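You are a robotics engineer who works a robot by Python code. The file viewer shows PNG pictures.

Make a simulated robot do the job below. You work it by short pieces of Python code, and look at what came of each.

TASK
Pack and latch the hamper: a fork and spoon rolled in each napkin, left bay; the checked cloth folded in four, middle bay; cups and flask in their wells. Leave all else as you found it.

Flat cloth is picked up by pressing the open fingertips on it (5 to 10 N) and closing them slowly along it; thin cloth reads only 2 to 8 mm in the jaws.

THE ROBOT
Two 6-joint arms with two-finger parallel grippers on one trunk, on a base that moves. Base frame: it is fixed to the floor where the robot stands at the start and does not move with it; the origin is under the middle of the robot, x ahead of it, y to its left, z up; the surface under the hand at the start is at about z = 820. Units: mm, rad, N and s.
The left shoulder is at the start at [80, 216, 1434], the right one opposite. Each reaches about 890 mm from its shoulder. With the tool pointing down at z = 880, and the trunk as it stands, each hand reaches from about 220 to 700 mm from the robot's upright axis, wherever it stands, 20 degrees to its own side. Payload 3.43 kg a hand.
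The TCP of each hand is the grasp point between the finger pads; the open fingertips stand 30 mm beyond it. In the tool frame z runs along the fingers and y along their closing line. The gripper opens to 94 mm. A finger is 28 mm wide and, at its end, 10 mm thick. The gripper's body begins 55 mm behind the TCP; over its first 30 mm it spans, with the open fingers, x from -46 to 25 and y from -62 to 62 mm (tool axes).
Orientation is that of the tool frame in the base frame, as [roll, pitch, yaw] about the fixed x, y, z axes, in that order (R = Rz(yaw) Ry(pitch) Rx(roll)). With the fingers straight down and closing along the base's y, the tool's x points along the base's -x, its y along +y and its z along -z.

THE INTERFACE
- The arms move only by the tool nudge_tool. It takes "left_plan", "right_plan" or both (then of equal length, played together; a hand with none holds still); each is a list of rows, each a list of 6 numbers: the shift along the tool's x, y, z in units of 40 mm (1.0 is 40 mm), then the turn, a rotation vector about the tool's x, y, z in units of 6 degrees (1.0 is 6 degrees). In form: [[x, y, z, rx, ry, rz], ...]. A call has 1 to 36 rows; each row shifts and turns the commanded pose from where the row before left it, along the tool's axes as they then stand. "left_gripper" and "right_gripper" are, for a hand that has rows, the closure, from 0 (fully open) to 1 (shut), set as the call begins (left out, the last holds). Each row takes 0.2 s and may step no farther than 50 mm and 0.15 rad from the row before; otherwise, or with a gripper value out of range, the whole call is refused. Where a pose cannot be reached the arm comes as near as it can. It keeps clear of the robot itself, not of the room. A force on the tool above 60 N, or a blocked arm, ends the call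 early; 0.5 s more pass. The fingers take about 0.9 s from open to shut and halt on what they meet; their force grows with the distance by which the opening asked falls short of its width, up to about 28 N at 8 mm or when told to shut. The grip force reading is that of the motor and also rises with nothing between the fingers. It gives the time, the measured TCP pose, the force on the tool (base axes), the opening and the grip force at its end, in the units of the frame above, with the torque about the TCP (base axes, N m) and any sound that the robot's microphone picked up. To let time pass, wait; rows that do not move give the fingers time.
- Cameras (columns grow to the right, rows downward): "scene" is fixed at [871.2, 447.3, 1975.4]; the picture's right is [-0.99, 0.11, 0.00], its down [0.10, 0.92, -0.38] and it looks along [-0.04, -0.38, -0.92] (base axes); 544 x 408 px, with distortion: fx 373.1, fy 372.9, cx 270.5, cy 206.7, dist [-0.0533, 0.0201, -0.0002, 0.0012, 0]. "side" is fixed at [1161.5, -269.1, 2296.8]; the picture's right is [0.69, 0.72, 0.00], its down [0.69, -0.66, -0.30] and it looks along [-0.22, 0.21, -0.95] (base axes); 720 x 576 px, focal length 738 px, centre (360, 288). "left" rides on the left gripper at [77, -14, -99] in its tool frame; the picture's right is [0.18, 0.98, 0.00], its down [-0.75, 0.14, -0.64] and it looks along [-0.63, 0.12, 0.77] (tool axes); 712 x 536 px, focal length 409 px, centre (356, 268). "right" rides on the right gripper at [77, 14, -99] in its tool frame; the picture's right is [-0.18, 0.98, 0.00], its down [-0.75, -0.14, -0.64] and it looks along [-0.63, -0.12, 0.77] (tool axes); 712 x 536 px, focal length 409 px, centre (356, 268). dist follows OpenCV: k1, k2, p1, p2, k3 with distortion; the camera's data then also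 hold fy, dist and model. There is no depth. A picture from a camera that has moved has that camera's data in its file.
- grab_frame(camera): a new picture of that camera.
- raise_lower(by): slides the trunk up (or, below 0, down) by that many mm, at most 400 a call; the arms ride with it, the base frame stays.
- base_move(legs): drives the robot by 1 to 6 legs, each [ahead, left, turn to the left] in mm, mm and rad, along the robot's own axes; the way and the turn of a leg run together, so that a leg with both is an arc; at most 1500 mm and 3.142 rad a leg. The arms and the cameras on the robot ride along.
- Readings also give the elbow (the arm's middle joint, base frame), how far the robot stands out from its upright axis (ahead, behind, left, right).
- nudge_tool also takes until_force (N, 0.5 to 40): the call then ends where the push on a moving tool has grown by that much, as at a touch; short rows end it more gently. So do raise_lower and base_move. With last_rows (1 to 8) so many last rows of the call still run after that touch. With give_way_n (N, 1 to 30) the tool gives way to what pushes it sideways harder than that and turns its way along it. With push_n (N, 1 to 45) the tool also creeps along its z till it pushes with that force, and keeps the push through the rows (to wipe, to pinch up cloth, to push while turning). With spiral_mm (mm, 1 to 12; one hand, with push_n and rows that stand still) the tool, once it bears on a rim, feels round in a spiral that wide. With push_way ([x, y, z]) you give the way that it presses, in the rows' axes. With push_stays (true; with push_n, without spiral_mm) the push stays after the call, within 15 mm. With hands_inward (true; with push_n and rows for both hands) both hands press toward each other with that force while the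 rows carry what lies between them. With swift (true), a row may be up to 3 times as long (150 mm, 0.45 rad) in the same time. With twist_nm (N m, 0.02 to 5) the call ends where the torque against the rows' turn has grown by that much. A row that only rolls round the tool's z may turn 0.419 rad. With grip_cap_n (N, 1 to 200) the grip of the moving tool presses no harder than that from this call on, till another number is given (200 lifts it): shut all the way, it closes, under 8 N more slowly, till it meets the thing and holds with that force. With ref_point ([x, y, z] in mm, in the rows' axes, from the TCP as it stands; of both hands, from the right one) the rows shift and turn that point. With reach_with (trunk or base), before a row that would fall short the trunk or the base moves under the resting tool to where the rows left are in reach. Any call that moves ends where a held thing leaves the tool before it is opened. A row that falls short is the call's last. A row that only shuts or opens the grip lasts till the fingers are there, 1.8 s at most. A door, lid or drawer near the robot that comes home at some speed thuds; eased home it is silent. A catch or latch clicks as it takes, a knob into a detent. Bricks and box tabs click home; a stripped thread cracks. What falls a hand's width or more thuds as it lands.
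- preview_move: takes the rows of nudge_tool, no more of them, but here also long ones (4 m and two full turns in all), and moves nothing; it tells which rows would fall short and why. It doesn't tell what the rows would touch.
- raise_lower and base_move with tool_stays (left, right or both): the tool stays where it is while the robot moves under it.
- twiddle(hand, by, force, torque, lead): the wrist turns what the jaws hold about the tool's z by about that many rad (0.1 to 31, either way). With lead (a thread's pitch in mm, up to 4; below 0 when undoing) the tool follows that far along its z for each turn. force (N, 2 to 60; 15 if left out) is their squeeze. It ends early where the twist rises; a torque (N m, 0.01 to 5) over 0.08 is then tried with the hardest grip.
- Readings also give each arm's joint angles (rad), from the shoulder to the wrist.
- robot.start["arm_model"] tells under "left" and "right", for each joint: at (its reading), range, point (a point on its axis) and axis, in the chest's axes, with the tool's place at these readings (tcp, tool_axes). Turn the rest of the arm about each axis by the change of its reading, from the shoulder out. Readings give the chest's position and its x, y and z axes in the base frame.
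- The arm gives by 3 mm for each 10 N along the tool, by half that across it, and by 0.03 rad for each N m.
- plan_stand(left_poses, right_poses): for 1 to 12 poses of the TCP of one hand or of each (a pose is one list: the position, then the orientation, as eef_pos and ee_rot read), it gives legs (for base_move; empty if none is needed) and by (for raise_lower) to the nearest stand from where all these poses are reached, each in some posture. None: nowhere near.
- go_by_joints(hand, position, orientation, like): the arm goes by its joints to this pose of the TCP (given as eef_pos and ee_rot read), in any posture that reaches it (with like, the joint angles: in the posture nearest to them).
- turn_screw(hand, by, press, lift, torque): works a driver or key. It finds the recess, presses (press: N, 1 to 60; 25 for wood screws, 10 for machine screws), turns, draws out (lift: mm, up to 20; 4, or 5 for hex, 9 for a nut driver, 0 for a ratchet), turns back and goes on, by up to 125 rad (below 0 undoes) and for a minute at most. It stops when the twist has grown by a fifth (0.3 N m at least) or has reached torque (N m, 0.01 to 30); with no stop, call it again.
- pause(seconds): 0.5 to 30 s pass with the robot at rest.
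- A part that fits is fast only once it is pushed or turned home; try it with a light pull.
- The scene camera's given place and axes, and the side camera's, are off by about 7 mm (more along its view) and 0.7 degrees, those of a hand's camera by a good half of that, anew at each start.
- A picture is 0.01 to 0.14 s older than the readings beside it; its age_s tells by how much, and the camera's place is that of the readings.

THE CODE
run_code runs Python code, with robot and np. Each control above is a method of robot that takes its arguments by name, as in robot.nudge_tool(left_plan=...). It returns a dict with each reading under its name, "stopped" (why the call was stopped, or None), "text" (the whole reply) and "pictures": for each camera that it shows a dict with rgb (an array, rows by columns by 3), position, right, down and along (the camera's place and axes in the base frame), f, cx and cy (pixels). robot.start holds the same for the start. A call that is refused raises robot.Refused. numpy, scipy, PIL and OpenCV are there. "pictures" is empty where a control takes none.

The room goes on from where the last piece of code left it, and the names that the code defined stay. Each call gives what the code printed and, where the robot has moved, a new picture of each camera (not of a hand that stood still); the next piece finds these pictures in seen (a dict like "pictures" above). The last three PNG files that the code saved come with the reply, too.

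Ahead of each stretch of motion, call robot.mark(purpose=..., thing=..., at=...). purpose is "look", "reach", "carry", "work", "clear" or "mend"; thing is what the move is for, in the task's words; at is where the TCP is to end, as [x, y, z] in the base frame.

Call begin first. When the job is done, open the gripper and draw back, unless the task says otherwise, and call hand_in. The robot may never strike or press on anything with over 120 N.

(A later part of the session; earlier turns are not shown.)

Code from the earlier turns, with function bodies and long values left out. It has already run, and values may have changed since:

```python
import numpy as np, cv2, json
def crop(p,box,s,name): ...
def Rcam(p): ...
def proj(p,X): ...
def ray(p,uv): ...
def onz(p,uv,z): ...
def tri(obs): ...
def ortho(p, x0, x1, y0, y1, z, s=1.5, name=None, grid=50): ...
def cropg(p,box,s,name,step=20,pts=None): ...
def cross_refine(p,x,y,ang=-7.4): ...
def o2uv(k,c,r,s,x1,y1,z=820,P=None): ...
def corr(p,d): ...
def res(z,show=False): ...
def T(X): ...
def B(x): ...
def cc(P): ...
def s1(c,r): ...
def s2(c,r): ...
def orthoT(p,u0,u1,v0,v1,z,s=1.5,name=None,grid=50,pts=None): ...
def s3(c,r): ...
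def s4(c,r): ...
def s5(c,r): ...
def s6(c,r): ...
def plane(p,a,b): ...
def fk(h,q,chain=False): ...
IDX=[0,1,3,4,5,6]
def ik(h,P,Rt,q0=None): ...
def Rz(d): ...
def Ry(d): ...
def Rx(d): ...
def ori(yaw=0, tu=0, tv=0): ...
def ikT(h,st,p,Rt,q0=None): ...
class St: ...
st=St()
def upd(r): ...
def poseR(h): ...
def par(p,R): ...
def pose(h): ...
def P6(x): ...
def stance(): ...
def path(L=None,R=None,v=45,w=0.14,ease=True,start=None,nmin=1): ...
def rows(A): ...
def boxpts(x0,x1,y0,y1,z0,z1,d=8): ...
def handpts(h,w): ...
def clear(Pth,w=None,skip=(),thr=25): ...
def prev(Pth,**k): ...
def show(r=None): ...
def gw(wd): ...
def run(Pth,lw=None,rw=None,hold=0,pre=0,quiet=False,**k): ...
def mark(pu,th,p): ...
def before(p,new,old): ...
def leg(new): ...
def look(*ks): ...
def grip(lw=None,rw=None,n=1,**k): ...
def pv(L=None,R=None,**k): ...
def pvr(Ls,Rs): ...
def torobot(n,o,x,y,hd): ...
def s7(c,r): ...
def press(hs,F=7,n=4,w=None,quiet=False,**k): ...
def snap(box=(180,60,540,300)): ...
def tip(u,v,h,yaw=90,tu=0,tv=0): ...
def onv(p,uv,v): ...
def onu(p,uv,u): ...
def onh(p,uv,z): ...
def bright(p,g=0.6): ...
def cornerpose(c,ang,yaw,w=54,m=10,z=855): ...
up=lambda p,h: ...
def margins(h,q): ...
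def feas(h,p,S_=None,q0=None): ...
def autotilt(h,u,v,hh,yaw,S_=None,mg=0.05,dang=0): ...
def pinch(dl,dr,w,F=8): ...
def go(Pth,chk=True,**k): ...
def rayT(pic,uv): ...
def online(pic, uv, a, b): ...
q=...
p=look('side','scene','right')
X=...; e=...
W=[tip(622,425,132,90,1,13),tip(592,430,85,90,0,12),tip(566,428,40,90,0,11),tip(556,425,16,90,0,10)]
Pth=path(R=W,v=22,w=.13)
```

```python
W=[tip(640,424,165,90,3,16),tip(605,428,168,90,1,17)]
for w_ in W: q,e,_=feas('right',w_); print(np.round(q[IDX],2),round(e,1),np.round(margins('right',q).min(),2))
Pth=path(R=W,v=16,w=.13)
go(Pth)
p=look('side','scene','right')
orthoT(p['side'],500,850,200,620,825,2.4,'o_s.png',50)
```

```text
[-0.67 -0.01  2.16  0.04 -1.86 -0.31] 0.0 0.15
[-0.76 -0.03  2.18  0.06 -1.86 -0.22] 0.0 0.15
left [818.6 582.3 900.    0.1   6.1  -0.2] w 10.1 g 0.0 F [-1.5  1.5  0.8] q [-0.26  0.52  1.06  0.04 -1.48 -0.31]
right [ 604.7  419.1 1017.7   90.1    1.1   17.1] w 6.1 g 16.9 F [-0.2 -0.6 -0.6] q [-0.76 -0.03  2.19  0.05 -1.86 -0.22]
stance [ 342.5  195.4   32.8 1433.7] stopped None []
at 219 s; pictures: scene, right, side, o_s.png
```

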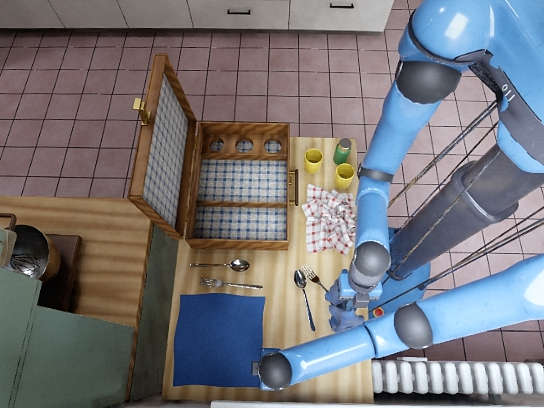

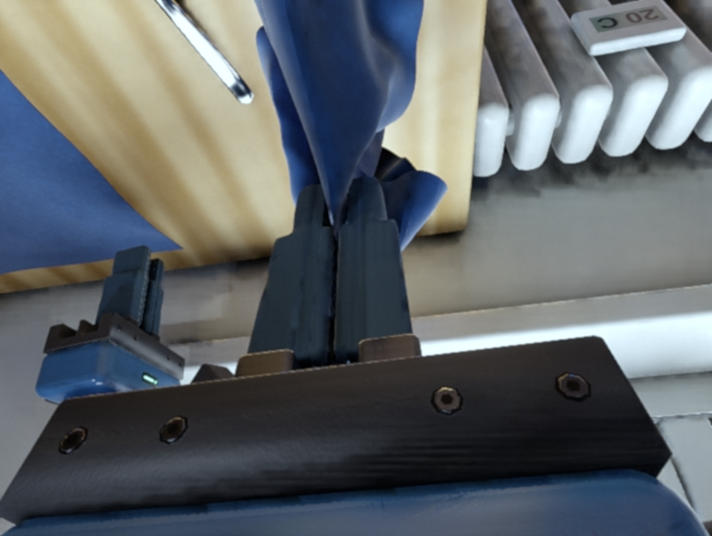

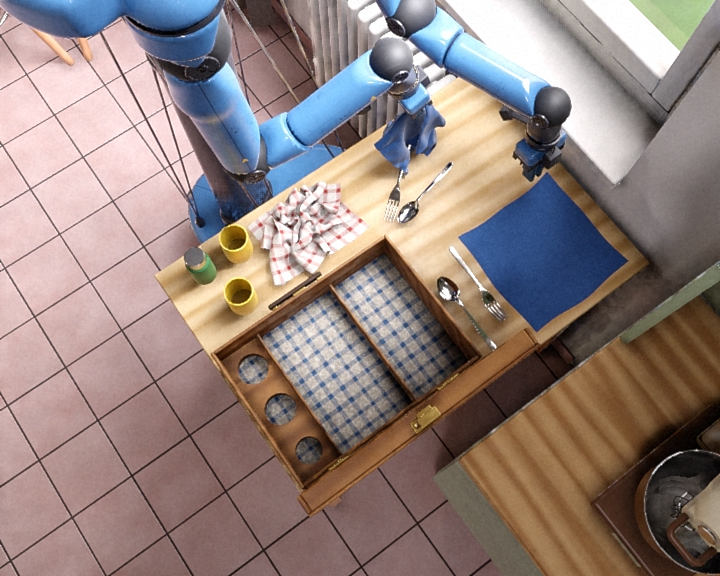

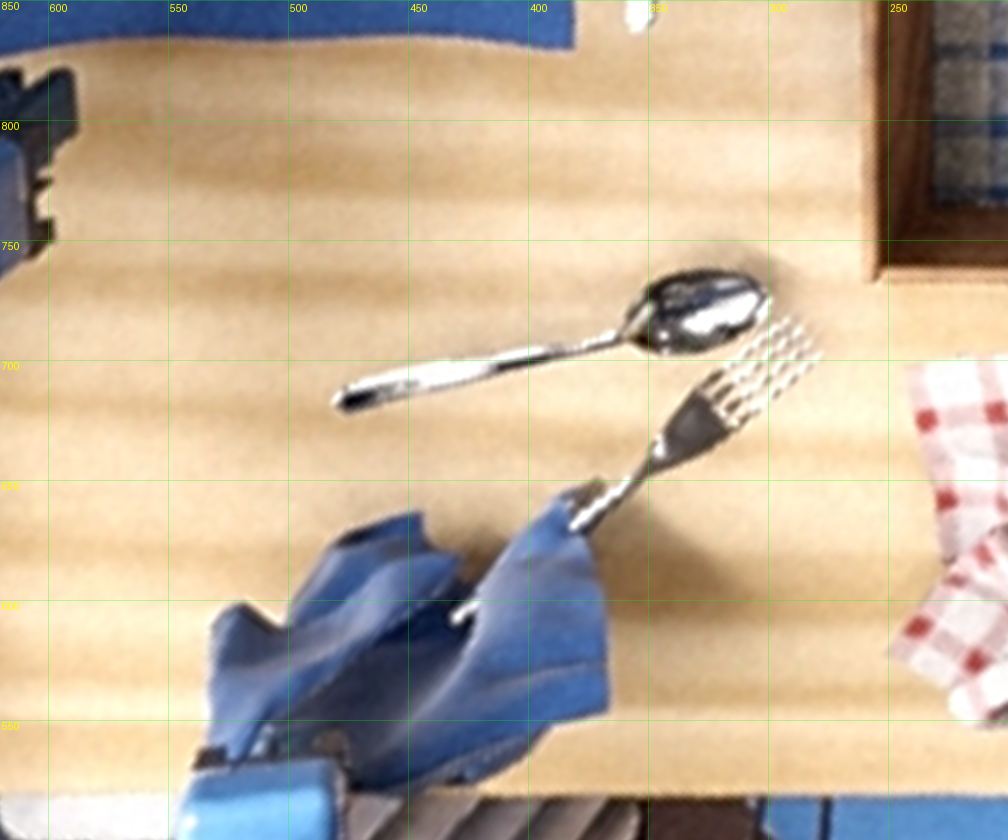

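```python
W=[tip(596,430,120,90,0,14),tip(578,430,60,90,0,12),tip(566,427,20,90,0,10)]
Pth=path(R=W,v=26,w=.13)
if go(Pth,quiet=True):
    grip(rw=40,n=1)
    W=[tip(566,422,55,90,0,10),tip(600,385,75,108,0,6),tip(640,350,70,125,0,0)]
    mark('reach','fork',tip(655,355,4,128))
    go(path(R=W,v=35))
p=look('side','scene','right')
orthoT(p['side'],480,800,240,620,825,2.8,'o_s.png',20)
orthoT(p['scene'],480,800,240,620,825,2.8,'o_c.png',20)
```

```text
left [818.6 582.4 900.    0.1   6.1  -0.2] w 10.1 g 0.0 F [-1.5  1.5  0.8] q [-0.26  0.52  1.06  0.04 -1.48 -0.31]
right [565.6 421.8 870.5  90.1   0.1  10. ] w 40.3 g 0.0 F [-1.8  1.2  0.6] q [-0.88 -0.07  1.77  0.02 -1.52 -0.12]
stance [ 342.3  195.5   32.8 1433.7] stopped None []
left [818.5 582.3 900.    0.1   6.1  -0.2] w 10.1 g 0.1 F [-1.6  1.5  0.8] q [-0.26  0.52  1.06  0.04 -1.48 -0.31]
right [640.8 350.  921.  125.   -0.4  -0. ] w 40.3 g 0.1 F [-1.2  0.7 -0.1] q [-0.62 -0.1   1.97  0.   -1.87 -0.99]
stance [ 342.4  195.3   32.8 1433.7] stopped None []
at 224 s; pictures: scene, right, side, o_s.png, o_c.png
```

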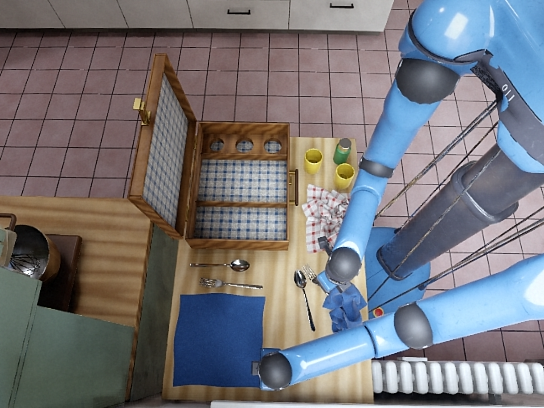

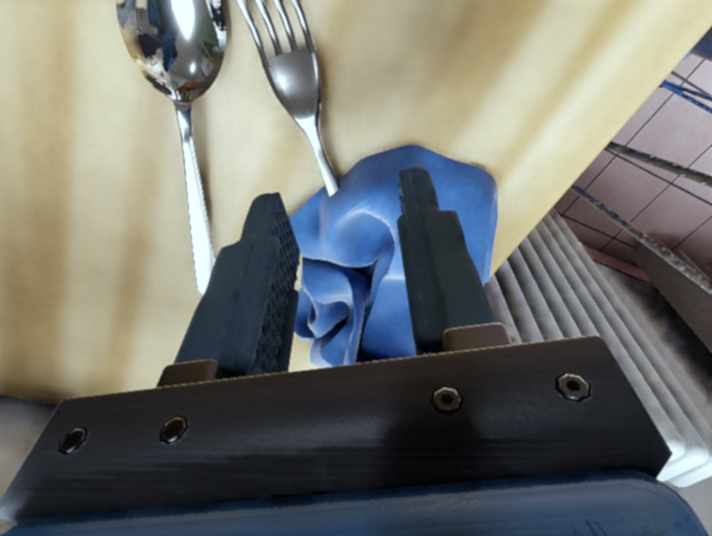

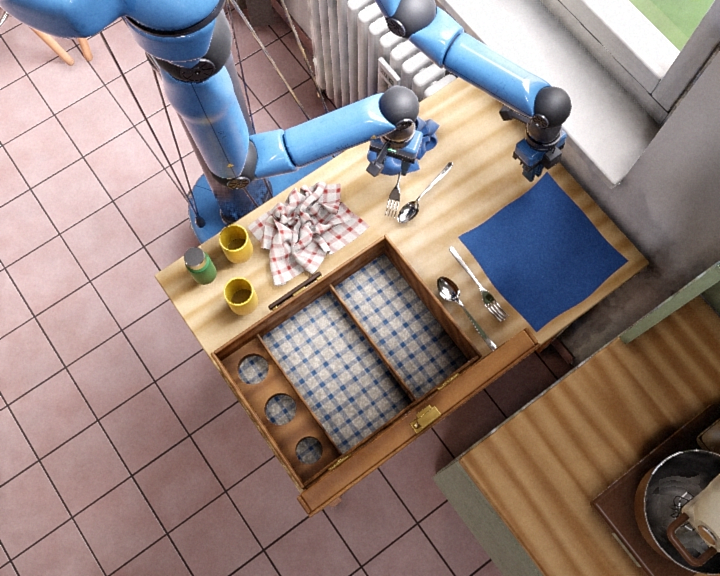

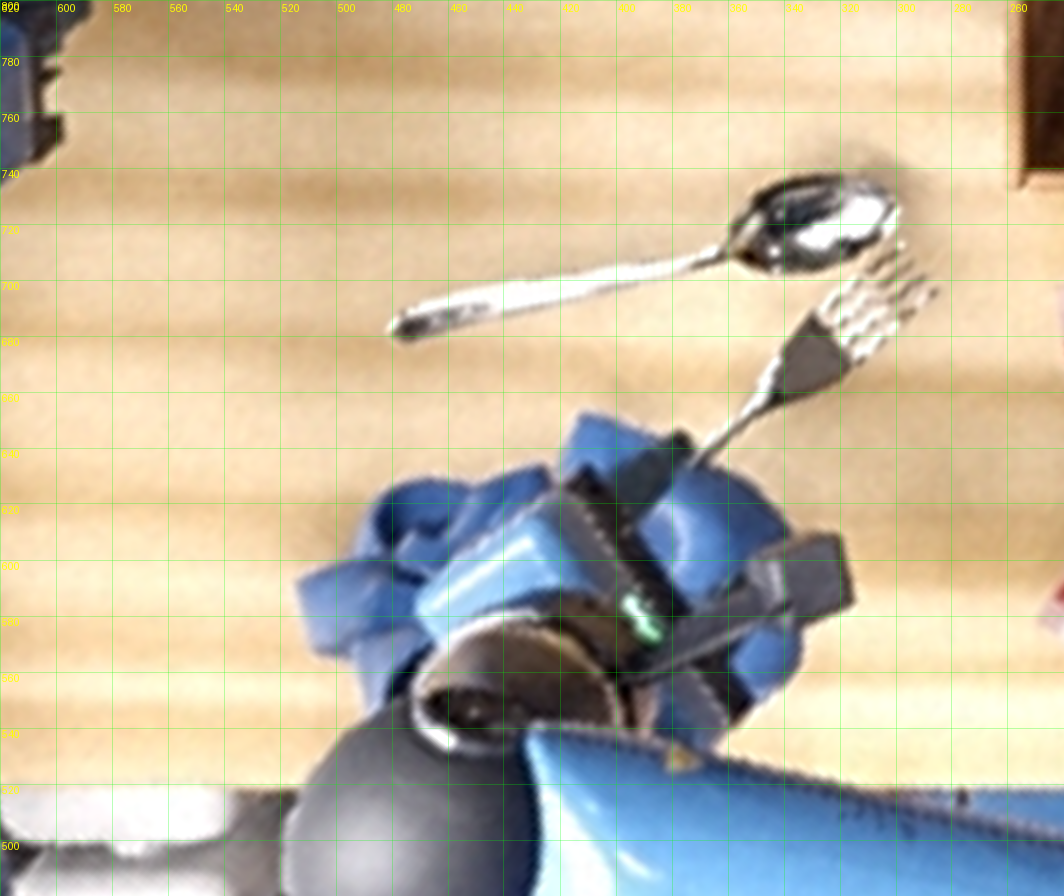

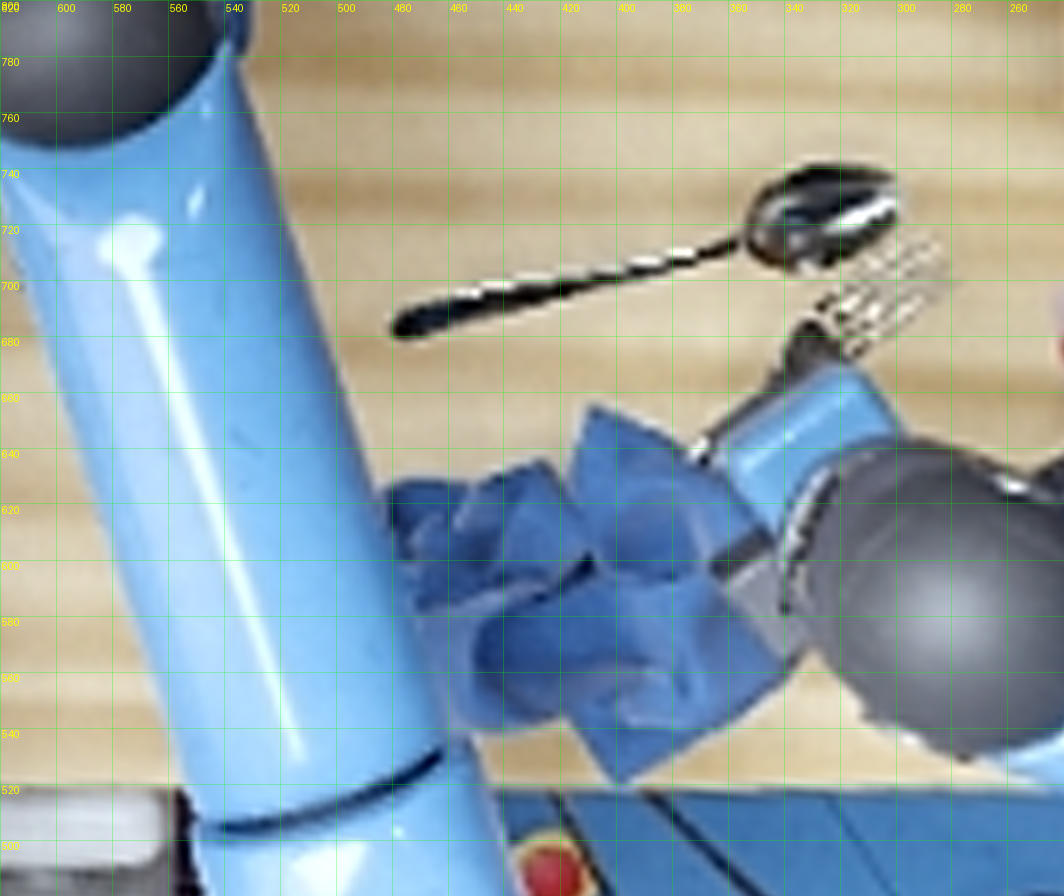

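```python
q=dict(p['right']); q['rgb']=bright(p['right'],0.7); orthoT(q,520,760,270,520,833,4,'o_r.png',20)
gl=tip(578,478,30,-15); gr=tip(651,354,4,133)
Pth=path(L=[tip(760,570,66,0,5),tip(630,510,70,-10,2),tip(584,482,56,-15),gl],R=[tip(645,351,58,128),tip(650,353,40,132),tip(651,354,20,133),gr],v=45)
prev(Pth,w={'left':10,'right':24})
```

```text
rows 8 | every row is in reach
clear {('left', 'body', 'sill'): (17, 0), 'hands': (32, 6), ('right', 'finger', 'table'): (4, 8)}
at 224 s; pictures: scene, side, o_r.png
```

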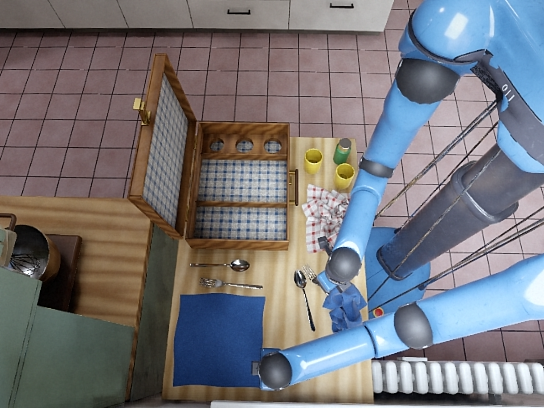

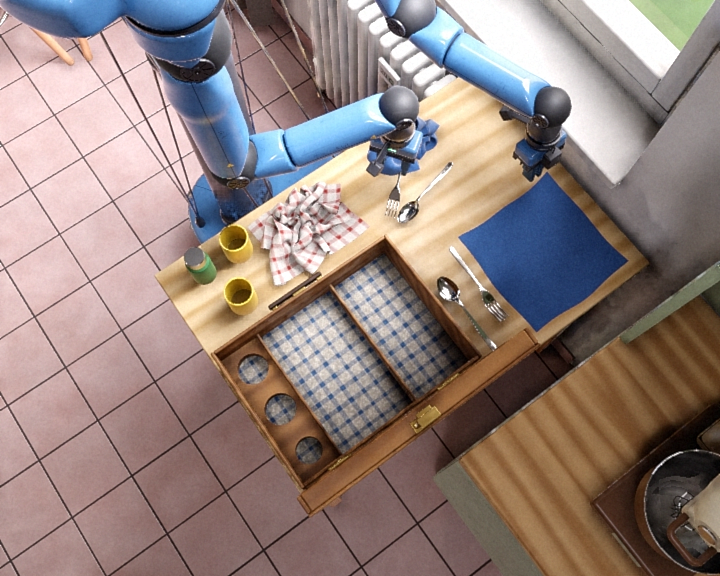

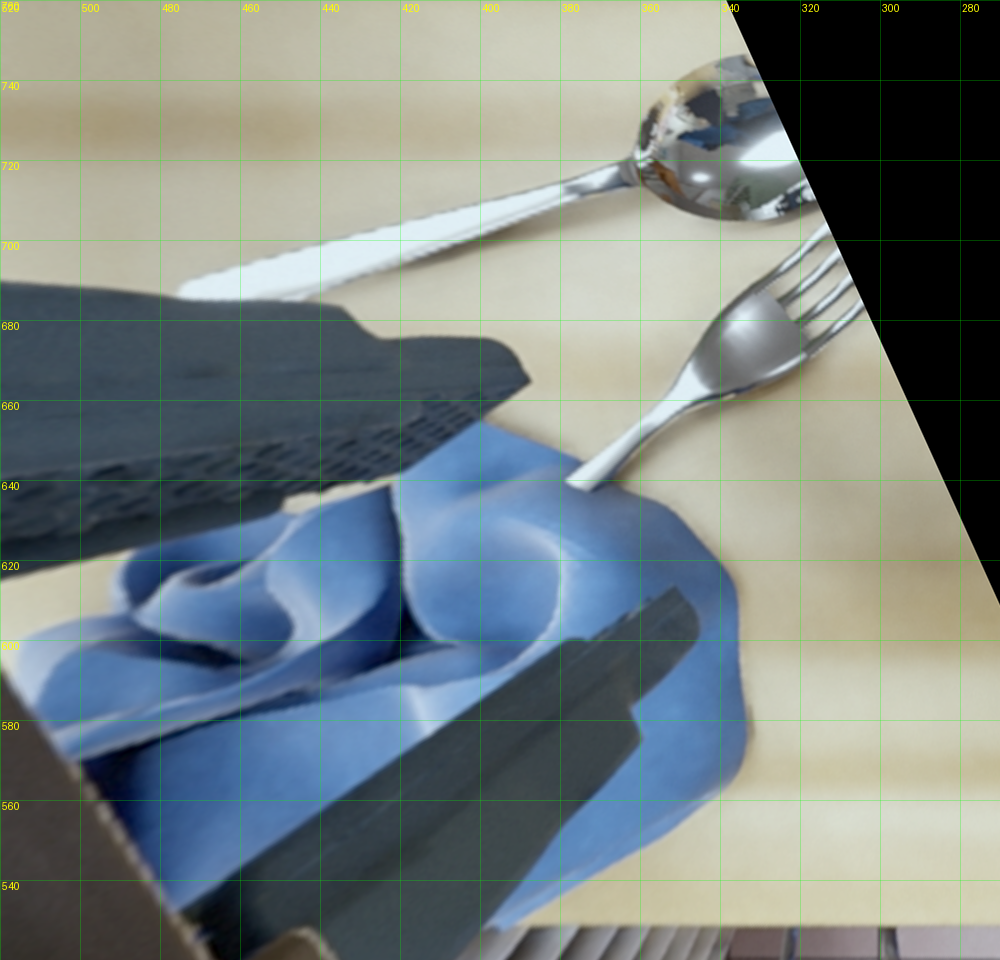

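```python
gl=tip(578,478,22,-15); gr=tip(651,355.5,4,132)
Pth=path(L=[tip(760,570,66,0,5),tip(630,510,70,-10,2),tip(584,482,56,-15),gl],R=[tip(645,352,58,128),tip(650,354,40,131),tip(651,355.5,20,132),gr],v=42)
mark('mend','fork',gr)
go(Pth,rw=24,quiet=True)
grip(rw=0,n=1,grip_cap_n=200)
run(path(L=[tip(578,478,0,-15)],v=8),until_force=6)
p=look('side','left','right')
```

```text
left [578.1 477.8 871.8 -14.8   0.3   0.3] w 10.1 g 0.0 F [-0.3 -0.9  2.4] q [-0.38 -0.18  1.89 -0.   -1.7  -0.46]
right [650.6 355.5 854.2 132.2   0.1  -0. ] w 7.2 g 28.1 F [-0.2 -0.5  1.9] q [-0.6  -0.09  1.75 -0.   -1.65 -1.13]
stance [ 342.4  195.4   32.8 1433.6] stopped None []
left [578.5 477.7 852.8 -14.8  -0.1  -0.2] w 9.7 g 0.2 F [-1.   0.5  6.2] q [-0.37 -0.18  1.82  0.   -1.65 -0.46]
right [650.3 355.3 854.4 132.2   0.2   0.1] w 7.2 g 27.9 F [-0.2 -0.4  1.9] q [-0.6  -0.09  1.75 -0.   -1.65 -1.13]
stance [ 341.8  195.1   32.9 1433.8] stopped None []
at 228 s; pictures: scene, right, left, side
```

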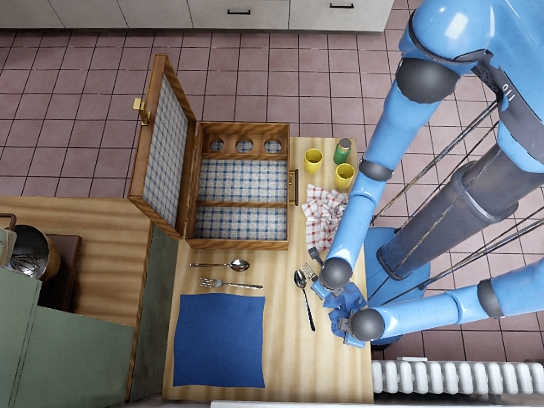

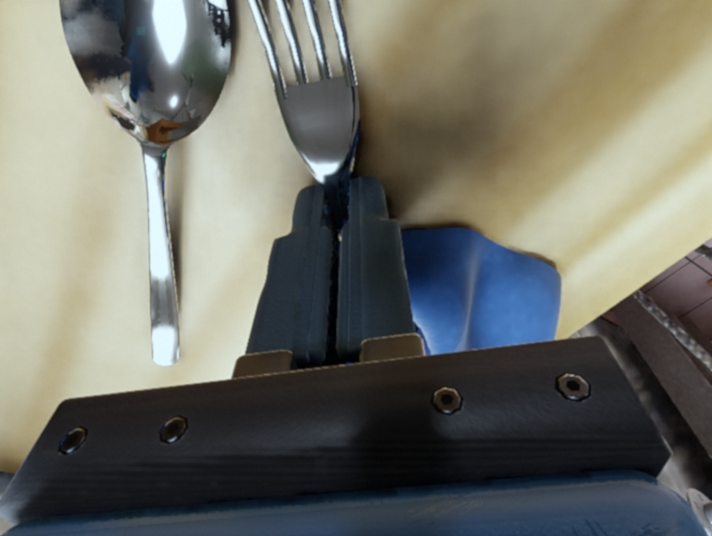

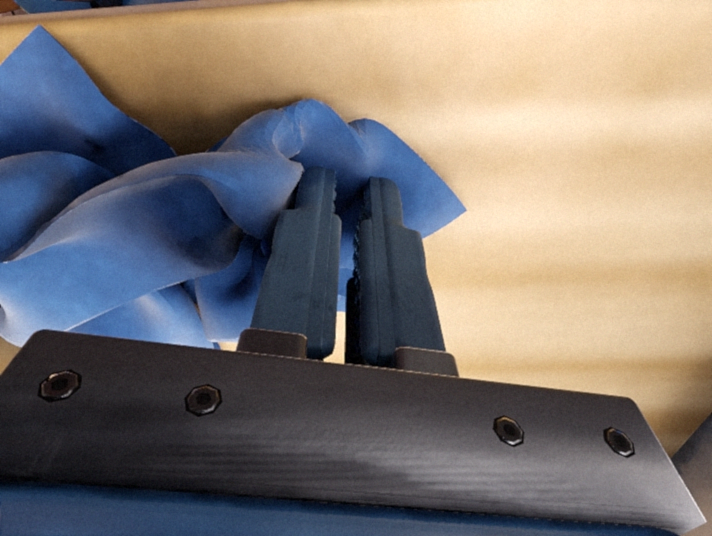

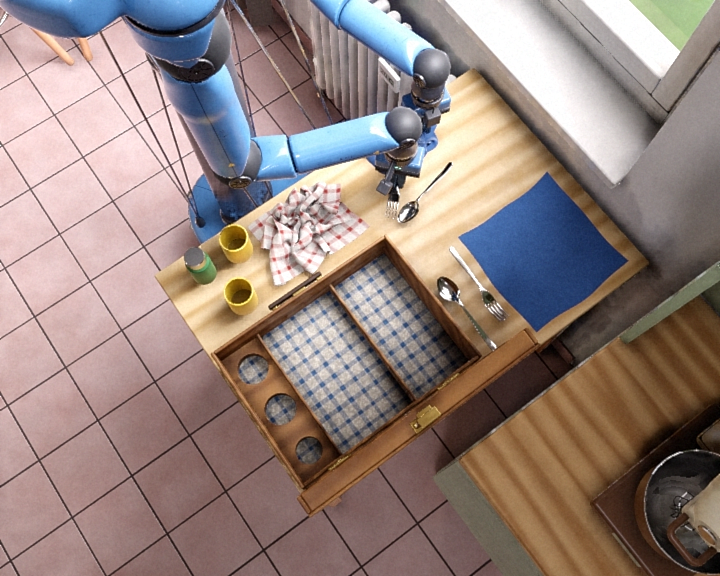

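```python
W=[tip(656,350,24,136),tip(685,338,38,152),tip(740,325,40,162),tip(790,318,40,166)]
Pth=path(R=W,v=20)
prev(Pth,skip=('table',))
go(Pth,until_force=10)
p=look('side','left','scene')
orthoT(p['scene'],480,900,240,620,825,2.4,'o_c.png',20)
```

```text
rows 10 | every row is in reach
clear {'hands': (35, 0)}
left [578.8 477.5 852.6 -14.8   0.1  -0.2] w 9.7 g 0.1 F [-0.6 -0.4  5.9] q [-0.37 -0.18  1.82  0.   -1.65 -0.46]
right [790.6 317.2 890.9 165.8  -0.1  -0.1] w 7.2 g 28.5 F [-1.9  1.7 -1.7] q [-0.2   0.04  1.72  0.   -1.76 -2.12]
stance [ 342.4  195.1   32.8 1433.7] stopped None []
at 235 s; pictures: scene, right, side, o_c.png
```

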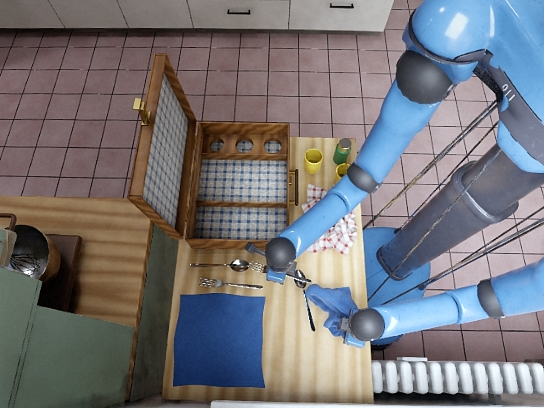

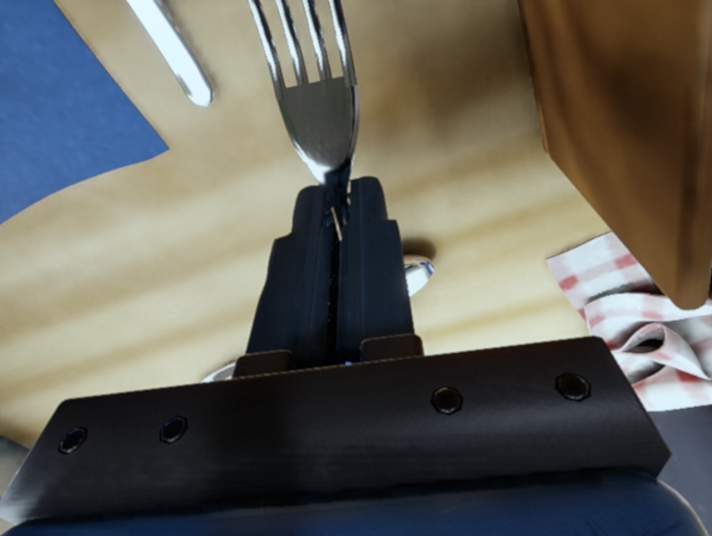

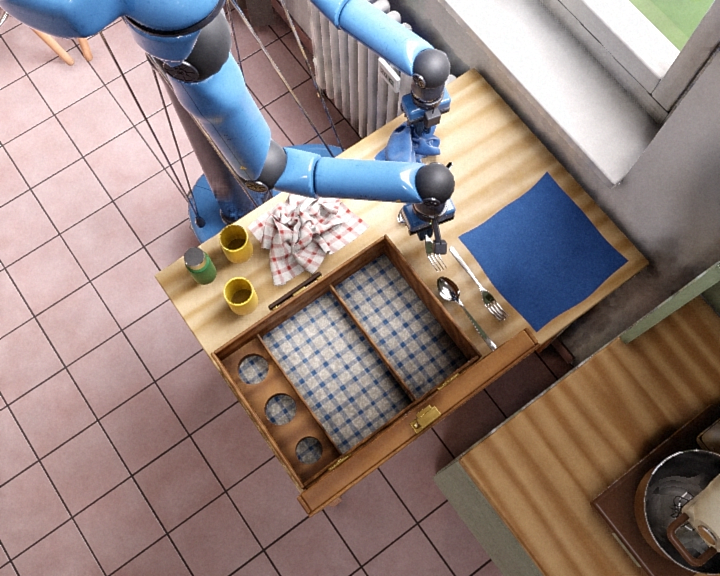

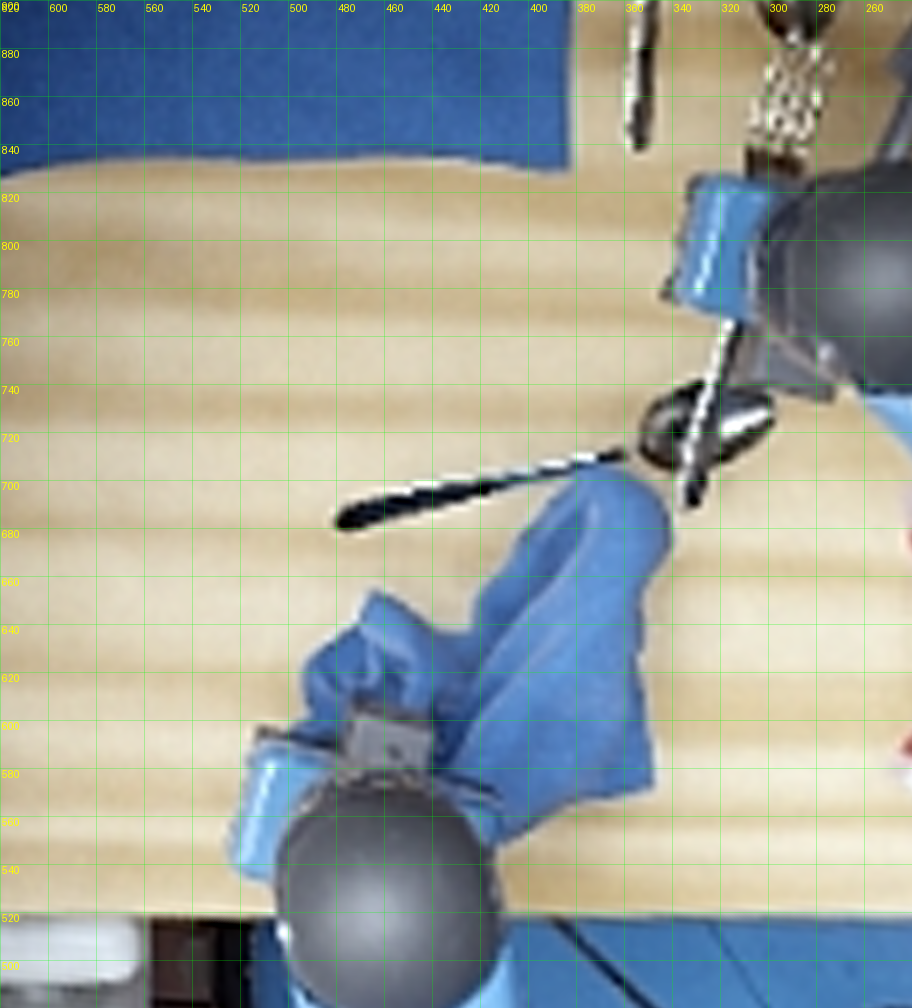

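```python
S0=stance()
for dz in(0,-50,-70,-90):
    S_=(S0[0],S0[1],S0[2],S0[3]+dz)
    out=[]
    for h,pp in[('right',tip(938,496,4,90)),('right',tip(938,490,14,90)),('left',tip(836,590,0,0)),('left',tip(578,478,55,-15)),('right',tip(708,375,4,104)),('right',tip(708,375,50,104)),('right',tip(600,400,35,0))]:
        q,e,pts=feas(h,pp,S_); out.append((round(e,1),round(margins(h,q).min(),2),round(q[3],2)))
    print(dz,out)
p=look('side','scene','left'); orthoT(p['side'],800,1110,260,670,822,2.4,'o_s.png',20)
```

```text
0 [(np.float64(18.8), np.float64(0.18), np.float64(0.22)), (np.float64(11.9), np.float64(0.18), np.float64(0.22)), (np.float64(0.0), np.float64(0.27), np.float64(0.3)), (np.float64(0.0), np.float64(0.19), np.float64(1.99)), (np.float64(0.0), np.float64(0.36), np.float64(1.62)), (np.float64(0.0), np.float64(0.22), np.float64(1.76)), (np.float64(0.0), np.float64(0.26), np.float64(1.76))]
-50 [(np.float64(0.0), np.float64(0.24), np.float64(0.28)), (np.float64(0.0), np.float64(0.51), np.float64(0.54)), (np.float64(0.0), np.float64(0.54), np.float64(0.78)), (np.float64(0.0), np.float64(0.03), np.float64(2.12)), (np.float64(0.0), np.float64(0.2), np.float64(1.77)), (np.float64(0.0), np.float64(0.06), np.float64(1.89)), (np.float64(0.0), np.float64(0.1), np.float64(1.9))]
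-70 [(np.float64(0.0), np.float64(0.52), np.float64(0.55)), (np.float64(0.0), np.float64(0.53), np.float64(0.68)), (np.float64(0.0), np.float64(0.46), np.float64(0.88)), (np.float64(5.7), np.float64(0.0), np.float64(2.17)), (np.float64(0.0), np.float64(0.14), np.float64(1.82)), (np.float64(0.1), np.float64(0.0), np.float64(1.94)), (np.float64(0.0), np.float64(0.04), np.float64(1.95))]
-90 [(np.float64(0.0), np.float64(0.51), np.float64(0.68)), (np.float64(0.0), np.float64(0.45), np.float64(0.78)), (np.float64(0.0), np.float64(0.39), np.float64(0.96)), (np.float64(16.5), np.float64(0.0), np.float64(2.23)), (np.float64(0.0), np.float64(0.08), np.float64(1.87)), (np.float64(11.4), np.float64(0.0), np.float64(1.99)), (np.float64(4.3), np.float64(0.0), np.float64(2.0))]
at 235 s; pictures: o_s.png
```

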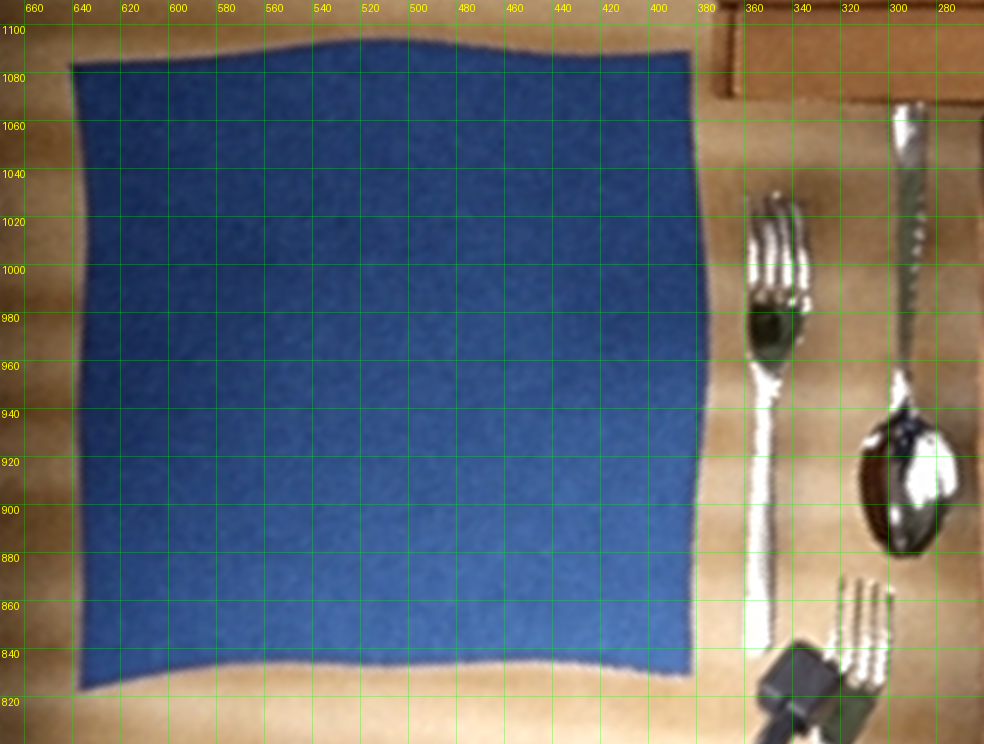

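```python
gf=tip(937,494,5.5,90)
Pth=path(L=[tip(578,480,40,-14,2,0),tip(585,520,90,-8,8,3),tip(590,545,108,0,10,4)],R=[tip(810,335,60,155),tip(850,400,85,118),tip(882,452,92,92)],v=42)
prev(Pth,skip=('table',))
mark('carry','fork',gf)
if go(Pth,quiet=True):
    upd(robot.raise_lower(by=-55)); show()
    Pth=path(R=[tip(920,482,30,90),tip(937,494,16,90),gf],v=25)
    prev(Pth,skip=('table',))
    go(Pth)
p=look('side','scene','right')
orthoT(p['side'],800,1110,340,670,828,2.4,'o_s.png',20)
```

```text
rows 11 | every row is in reach
clear {}
left [584.9 543.3 902.1  -0.5   9.9   4.2] w 10.1 g 0.0 F [-0.9  0.3  0. ] q [-0.18 -0.18  2.15  0.   -1.78 -0.4 ]
right [882.1 452.5 889.2  92.1   0.3   0.1] w 7.2 g 28.0 F [ 0.2  0.7 -0.4] q [-0.26  0.52  1.21 -0.   -1.72 -0.77]
stance [ 342.3  195.3   32.8 1378.7] stopped None []
rows 5 | every row is in reach
clear {}
left [584.8 543.2 901.8  -0.5   9.9   4.2] w 10.1 g 0.1 F [-1.   0.3  0. ] q [-0.18 -0.18  2.14 -0.   -1.78 -0.4 ]
right [936.7 493.4 855.1  90.2  -0.3   0.1] w 7.2 g 28.1 F [-1.7 -0.2  1.1] q [-0.24  0.86  0.47  0.   -1.34 -0.76]
stance [ 342.4  195.3   32.8 1378.7] stopped None []
at 241 s; pictures: scene, right, left, side, o_s.png
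```

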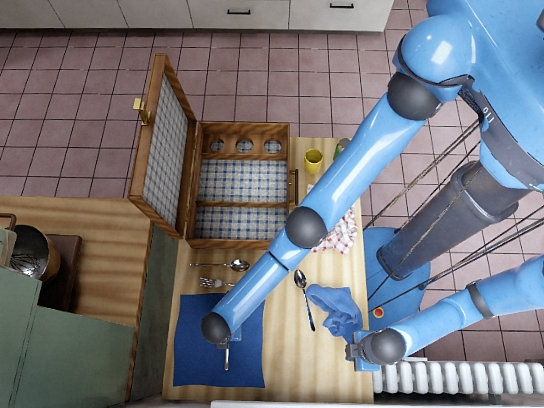

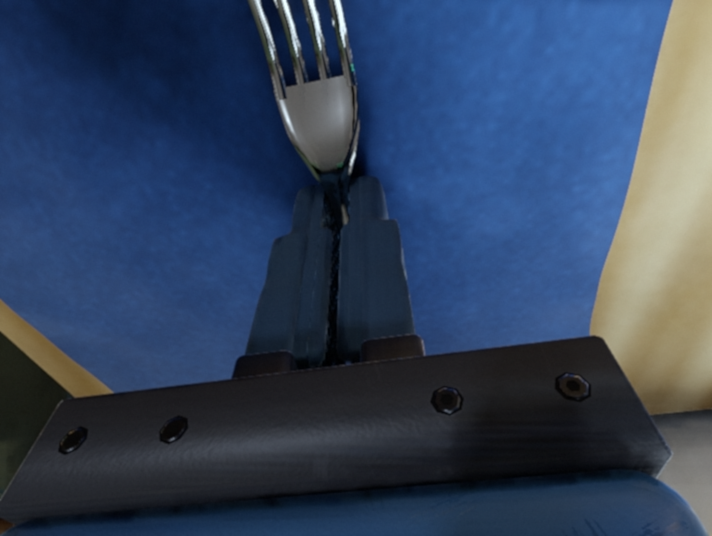

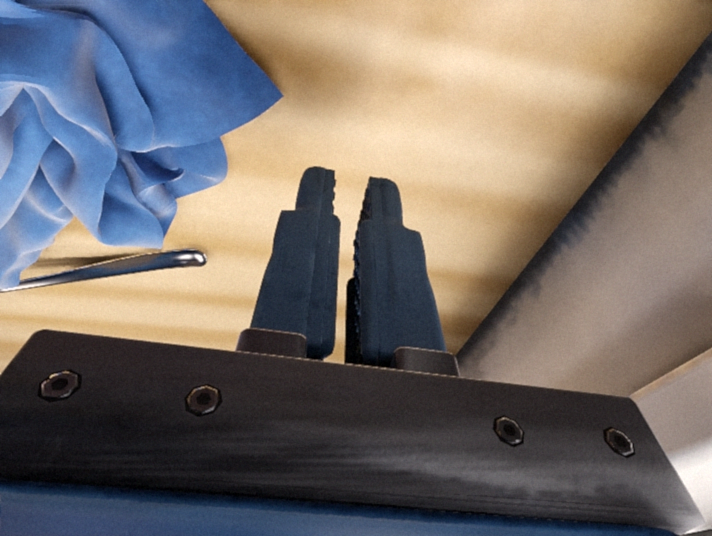

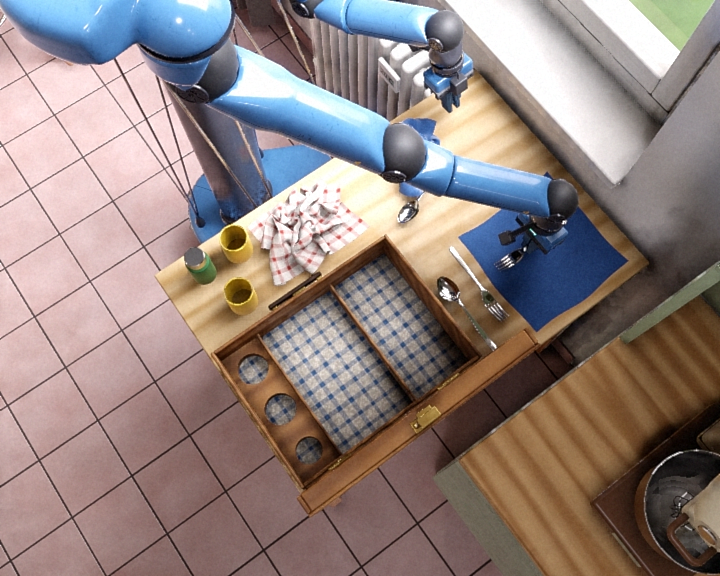

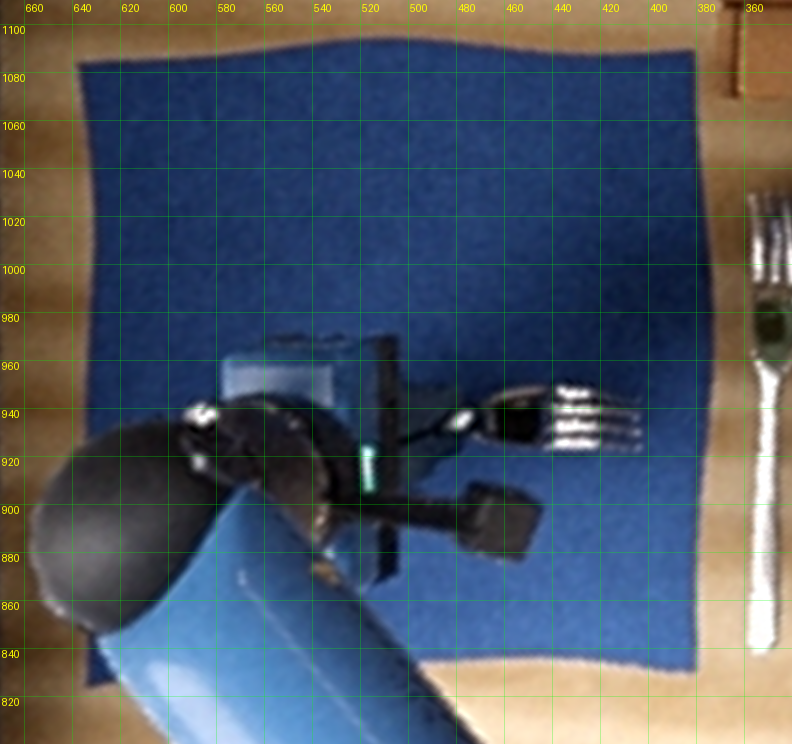

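```python
mark('clear','fork',tip(915,482,40,90))
grip(rw=22,n=1)
Pth=path(R=[tip(934,492,28,90),tip(890,470,48,92),tip(760,405,52,100),tip(706,388,40,103)],v=45)
mark('reach','spoon',tip(706,388,4,103))
go(Pth)
p=look('side','scene','right','left')
q=dict(p['right']); q['rgb']=bright(p['right'],0.7); orthoT(q,640,780,290,500,830,4.5,'o_r.png',20)
q=dict(p['left']); q['rgb']=bright(p['left'],0.7); orthoT(q,520,740,330,560,825,4,'o_l.png',20)
```

```text
left [584.7 543.3 901.8  -0.5   9.9   4.2] w 10.1 g 0.1 F [-1.   0.3  0.1] q [-0.18 -0.18  2.14  0.   -1.78 -0.4 ]
right [936.8 493.5 855.   90.2  -0.3   0.1] w 22.3 g 0.1 F [-2.  -0.4  1.7] q [-0.24  0.86  0.47  0.   -1.33 -0.76]
stance [ 342.4  195.4   32.8 1378.7] stopped None []
left [584.9 543.4 901.7  -0.5   9.9   4.2] w 10.1 g 0.2 F [-1.3  0.4  0.2] q [-0.18 -0.18  2.14  0.   -1.78 -0.4 ]
right [705.1 389.4 891.2 102.7  -0.1  -0. ] w 22.3 g 0.0 F [-1.7  1.2  1.4] q [-0.5   0.08  1.84  0.   -1.93 -0.72]
stance [ 342.5  195.6   32.8 1378.7] stopped None []
at 244 s; pictures: scene, right, side, o_r.png, o_l.png
```

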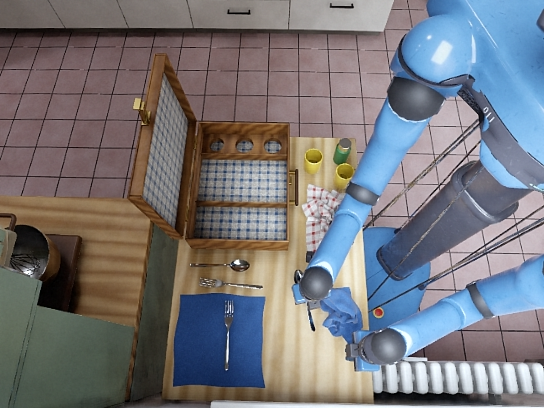

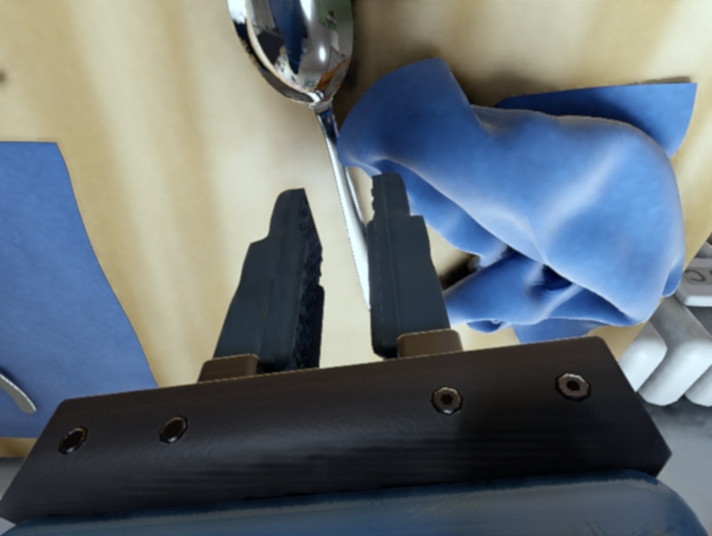

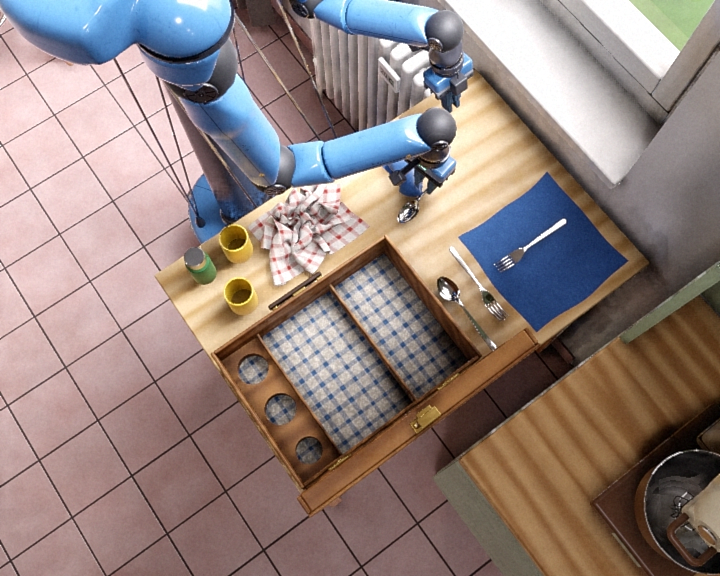

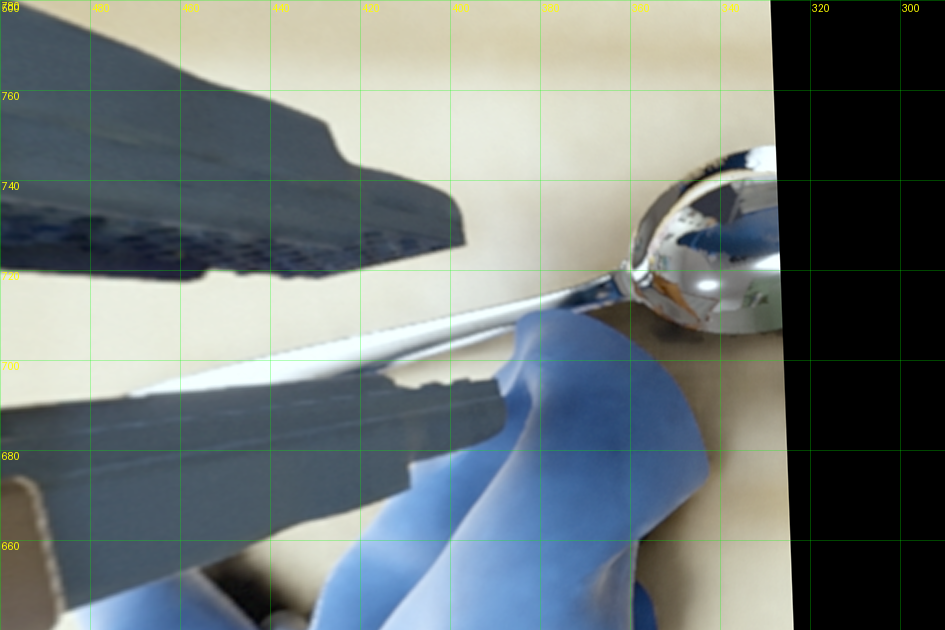

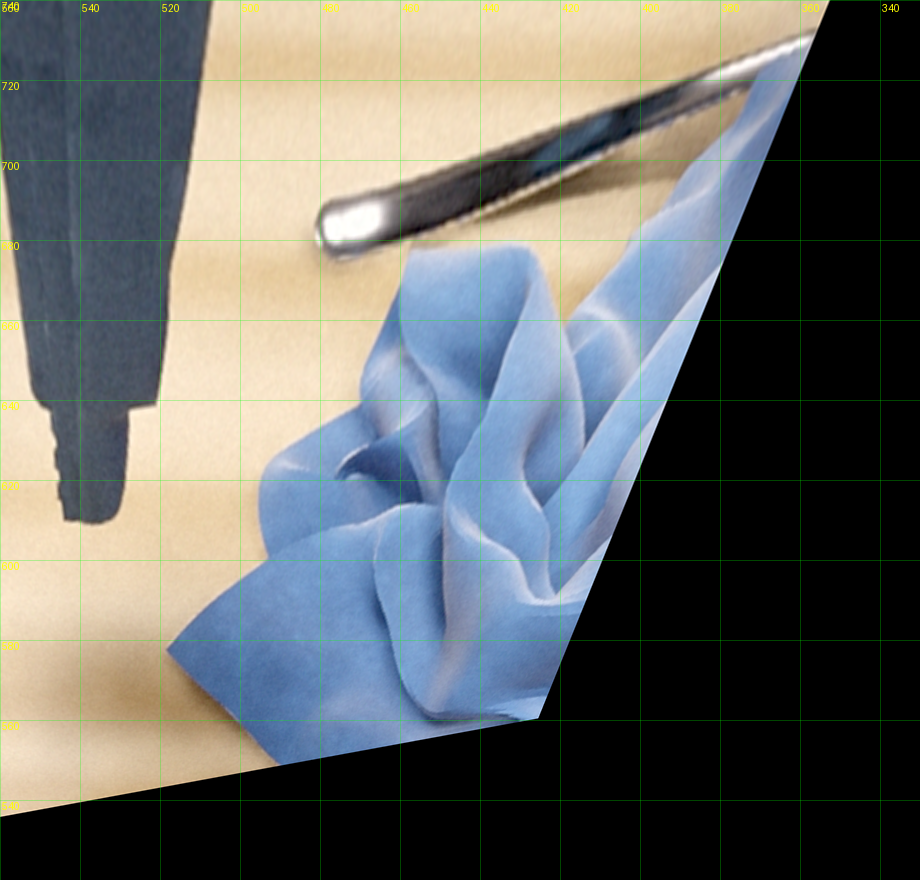

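```python
g=tip(702.7,403,6.5,103,-1.35,5.85)
go(path(R=[tip(703,402,22,103,-1,5),g],v=22),quiet=True)
grip(rw=0,n=1)
gs=tip(936.5,518,12,90,0,6)
print(feas('right',gs)[:2])
Pth=path(R=[tip(706,404,28,103,-1.35,5.85),tip(790,440,48,99,-1,6),tip(900,500,48,92,0,6),tip(934,516,34,90,0,6)],v=42)
prev(Pth,skip=('table',))
mark('carry','spoon',gs)
if 5<st.r['right_width']<12: go(Pth)
p=look('side','scene','right')
orthoT(p['side'],860,1010,370,650,835,3.6,'o_s.png',20)
orthoT(p['scene'],860,1010,370,650,835,3.6,'o_c.png',20)
```

```text
left [584.6 543.3 901.8  -0.5   9.9   4.2] w 10.1 g 0.0 F [-1.3  0.4  0.2] q [-0.18 -0.18  2.14  0.   -1.78 -0.4 ]
right [703.6 400.1 857.7 102.8  -1.    5.5] w 7.2 g 27.1 F [-2.2  0.5  2.3] q [-0.49  0.04  1.78  0.06 -1.75 -0.72]
stance [ 342.2  195.4   32.8 1378.7] stopped None []
(array([-0.24418155,  0.84176669,  0.        ,  0.53194059,  0.07454788, -1.29834138, -0.77240568]), np.float64(6.743734616613966e-11))
rows 8 | every row is in reach
clear {}
left [584.8 543.3 901.7  -0.5   9.9   4.2] w 10.1 g 0.1 F [-2.1  0.3  0.3] q [-0.18 -0.18  2.14 -0.   -1.78 -0.4 ]
right [934.  513.3 884.6  90.2  -0.    6.1] w 7.2 g 28.2 F [-2.6  1.  -0.7] q [-0.24  0.78  0.72  0.07 -1.43 -0.76]
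stance [ 342.5  195.4   32.8 1378.7] stopped None []
at 247 s; pictures: scene, right, side, o_s.png, o_c.png
```

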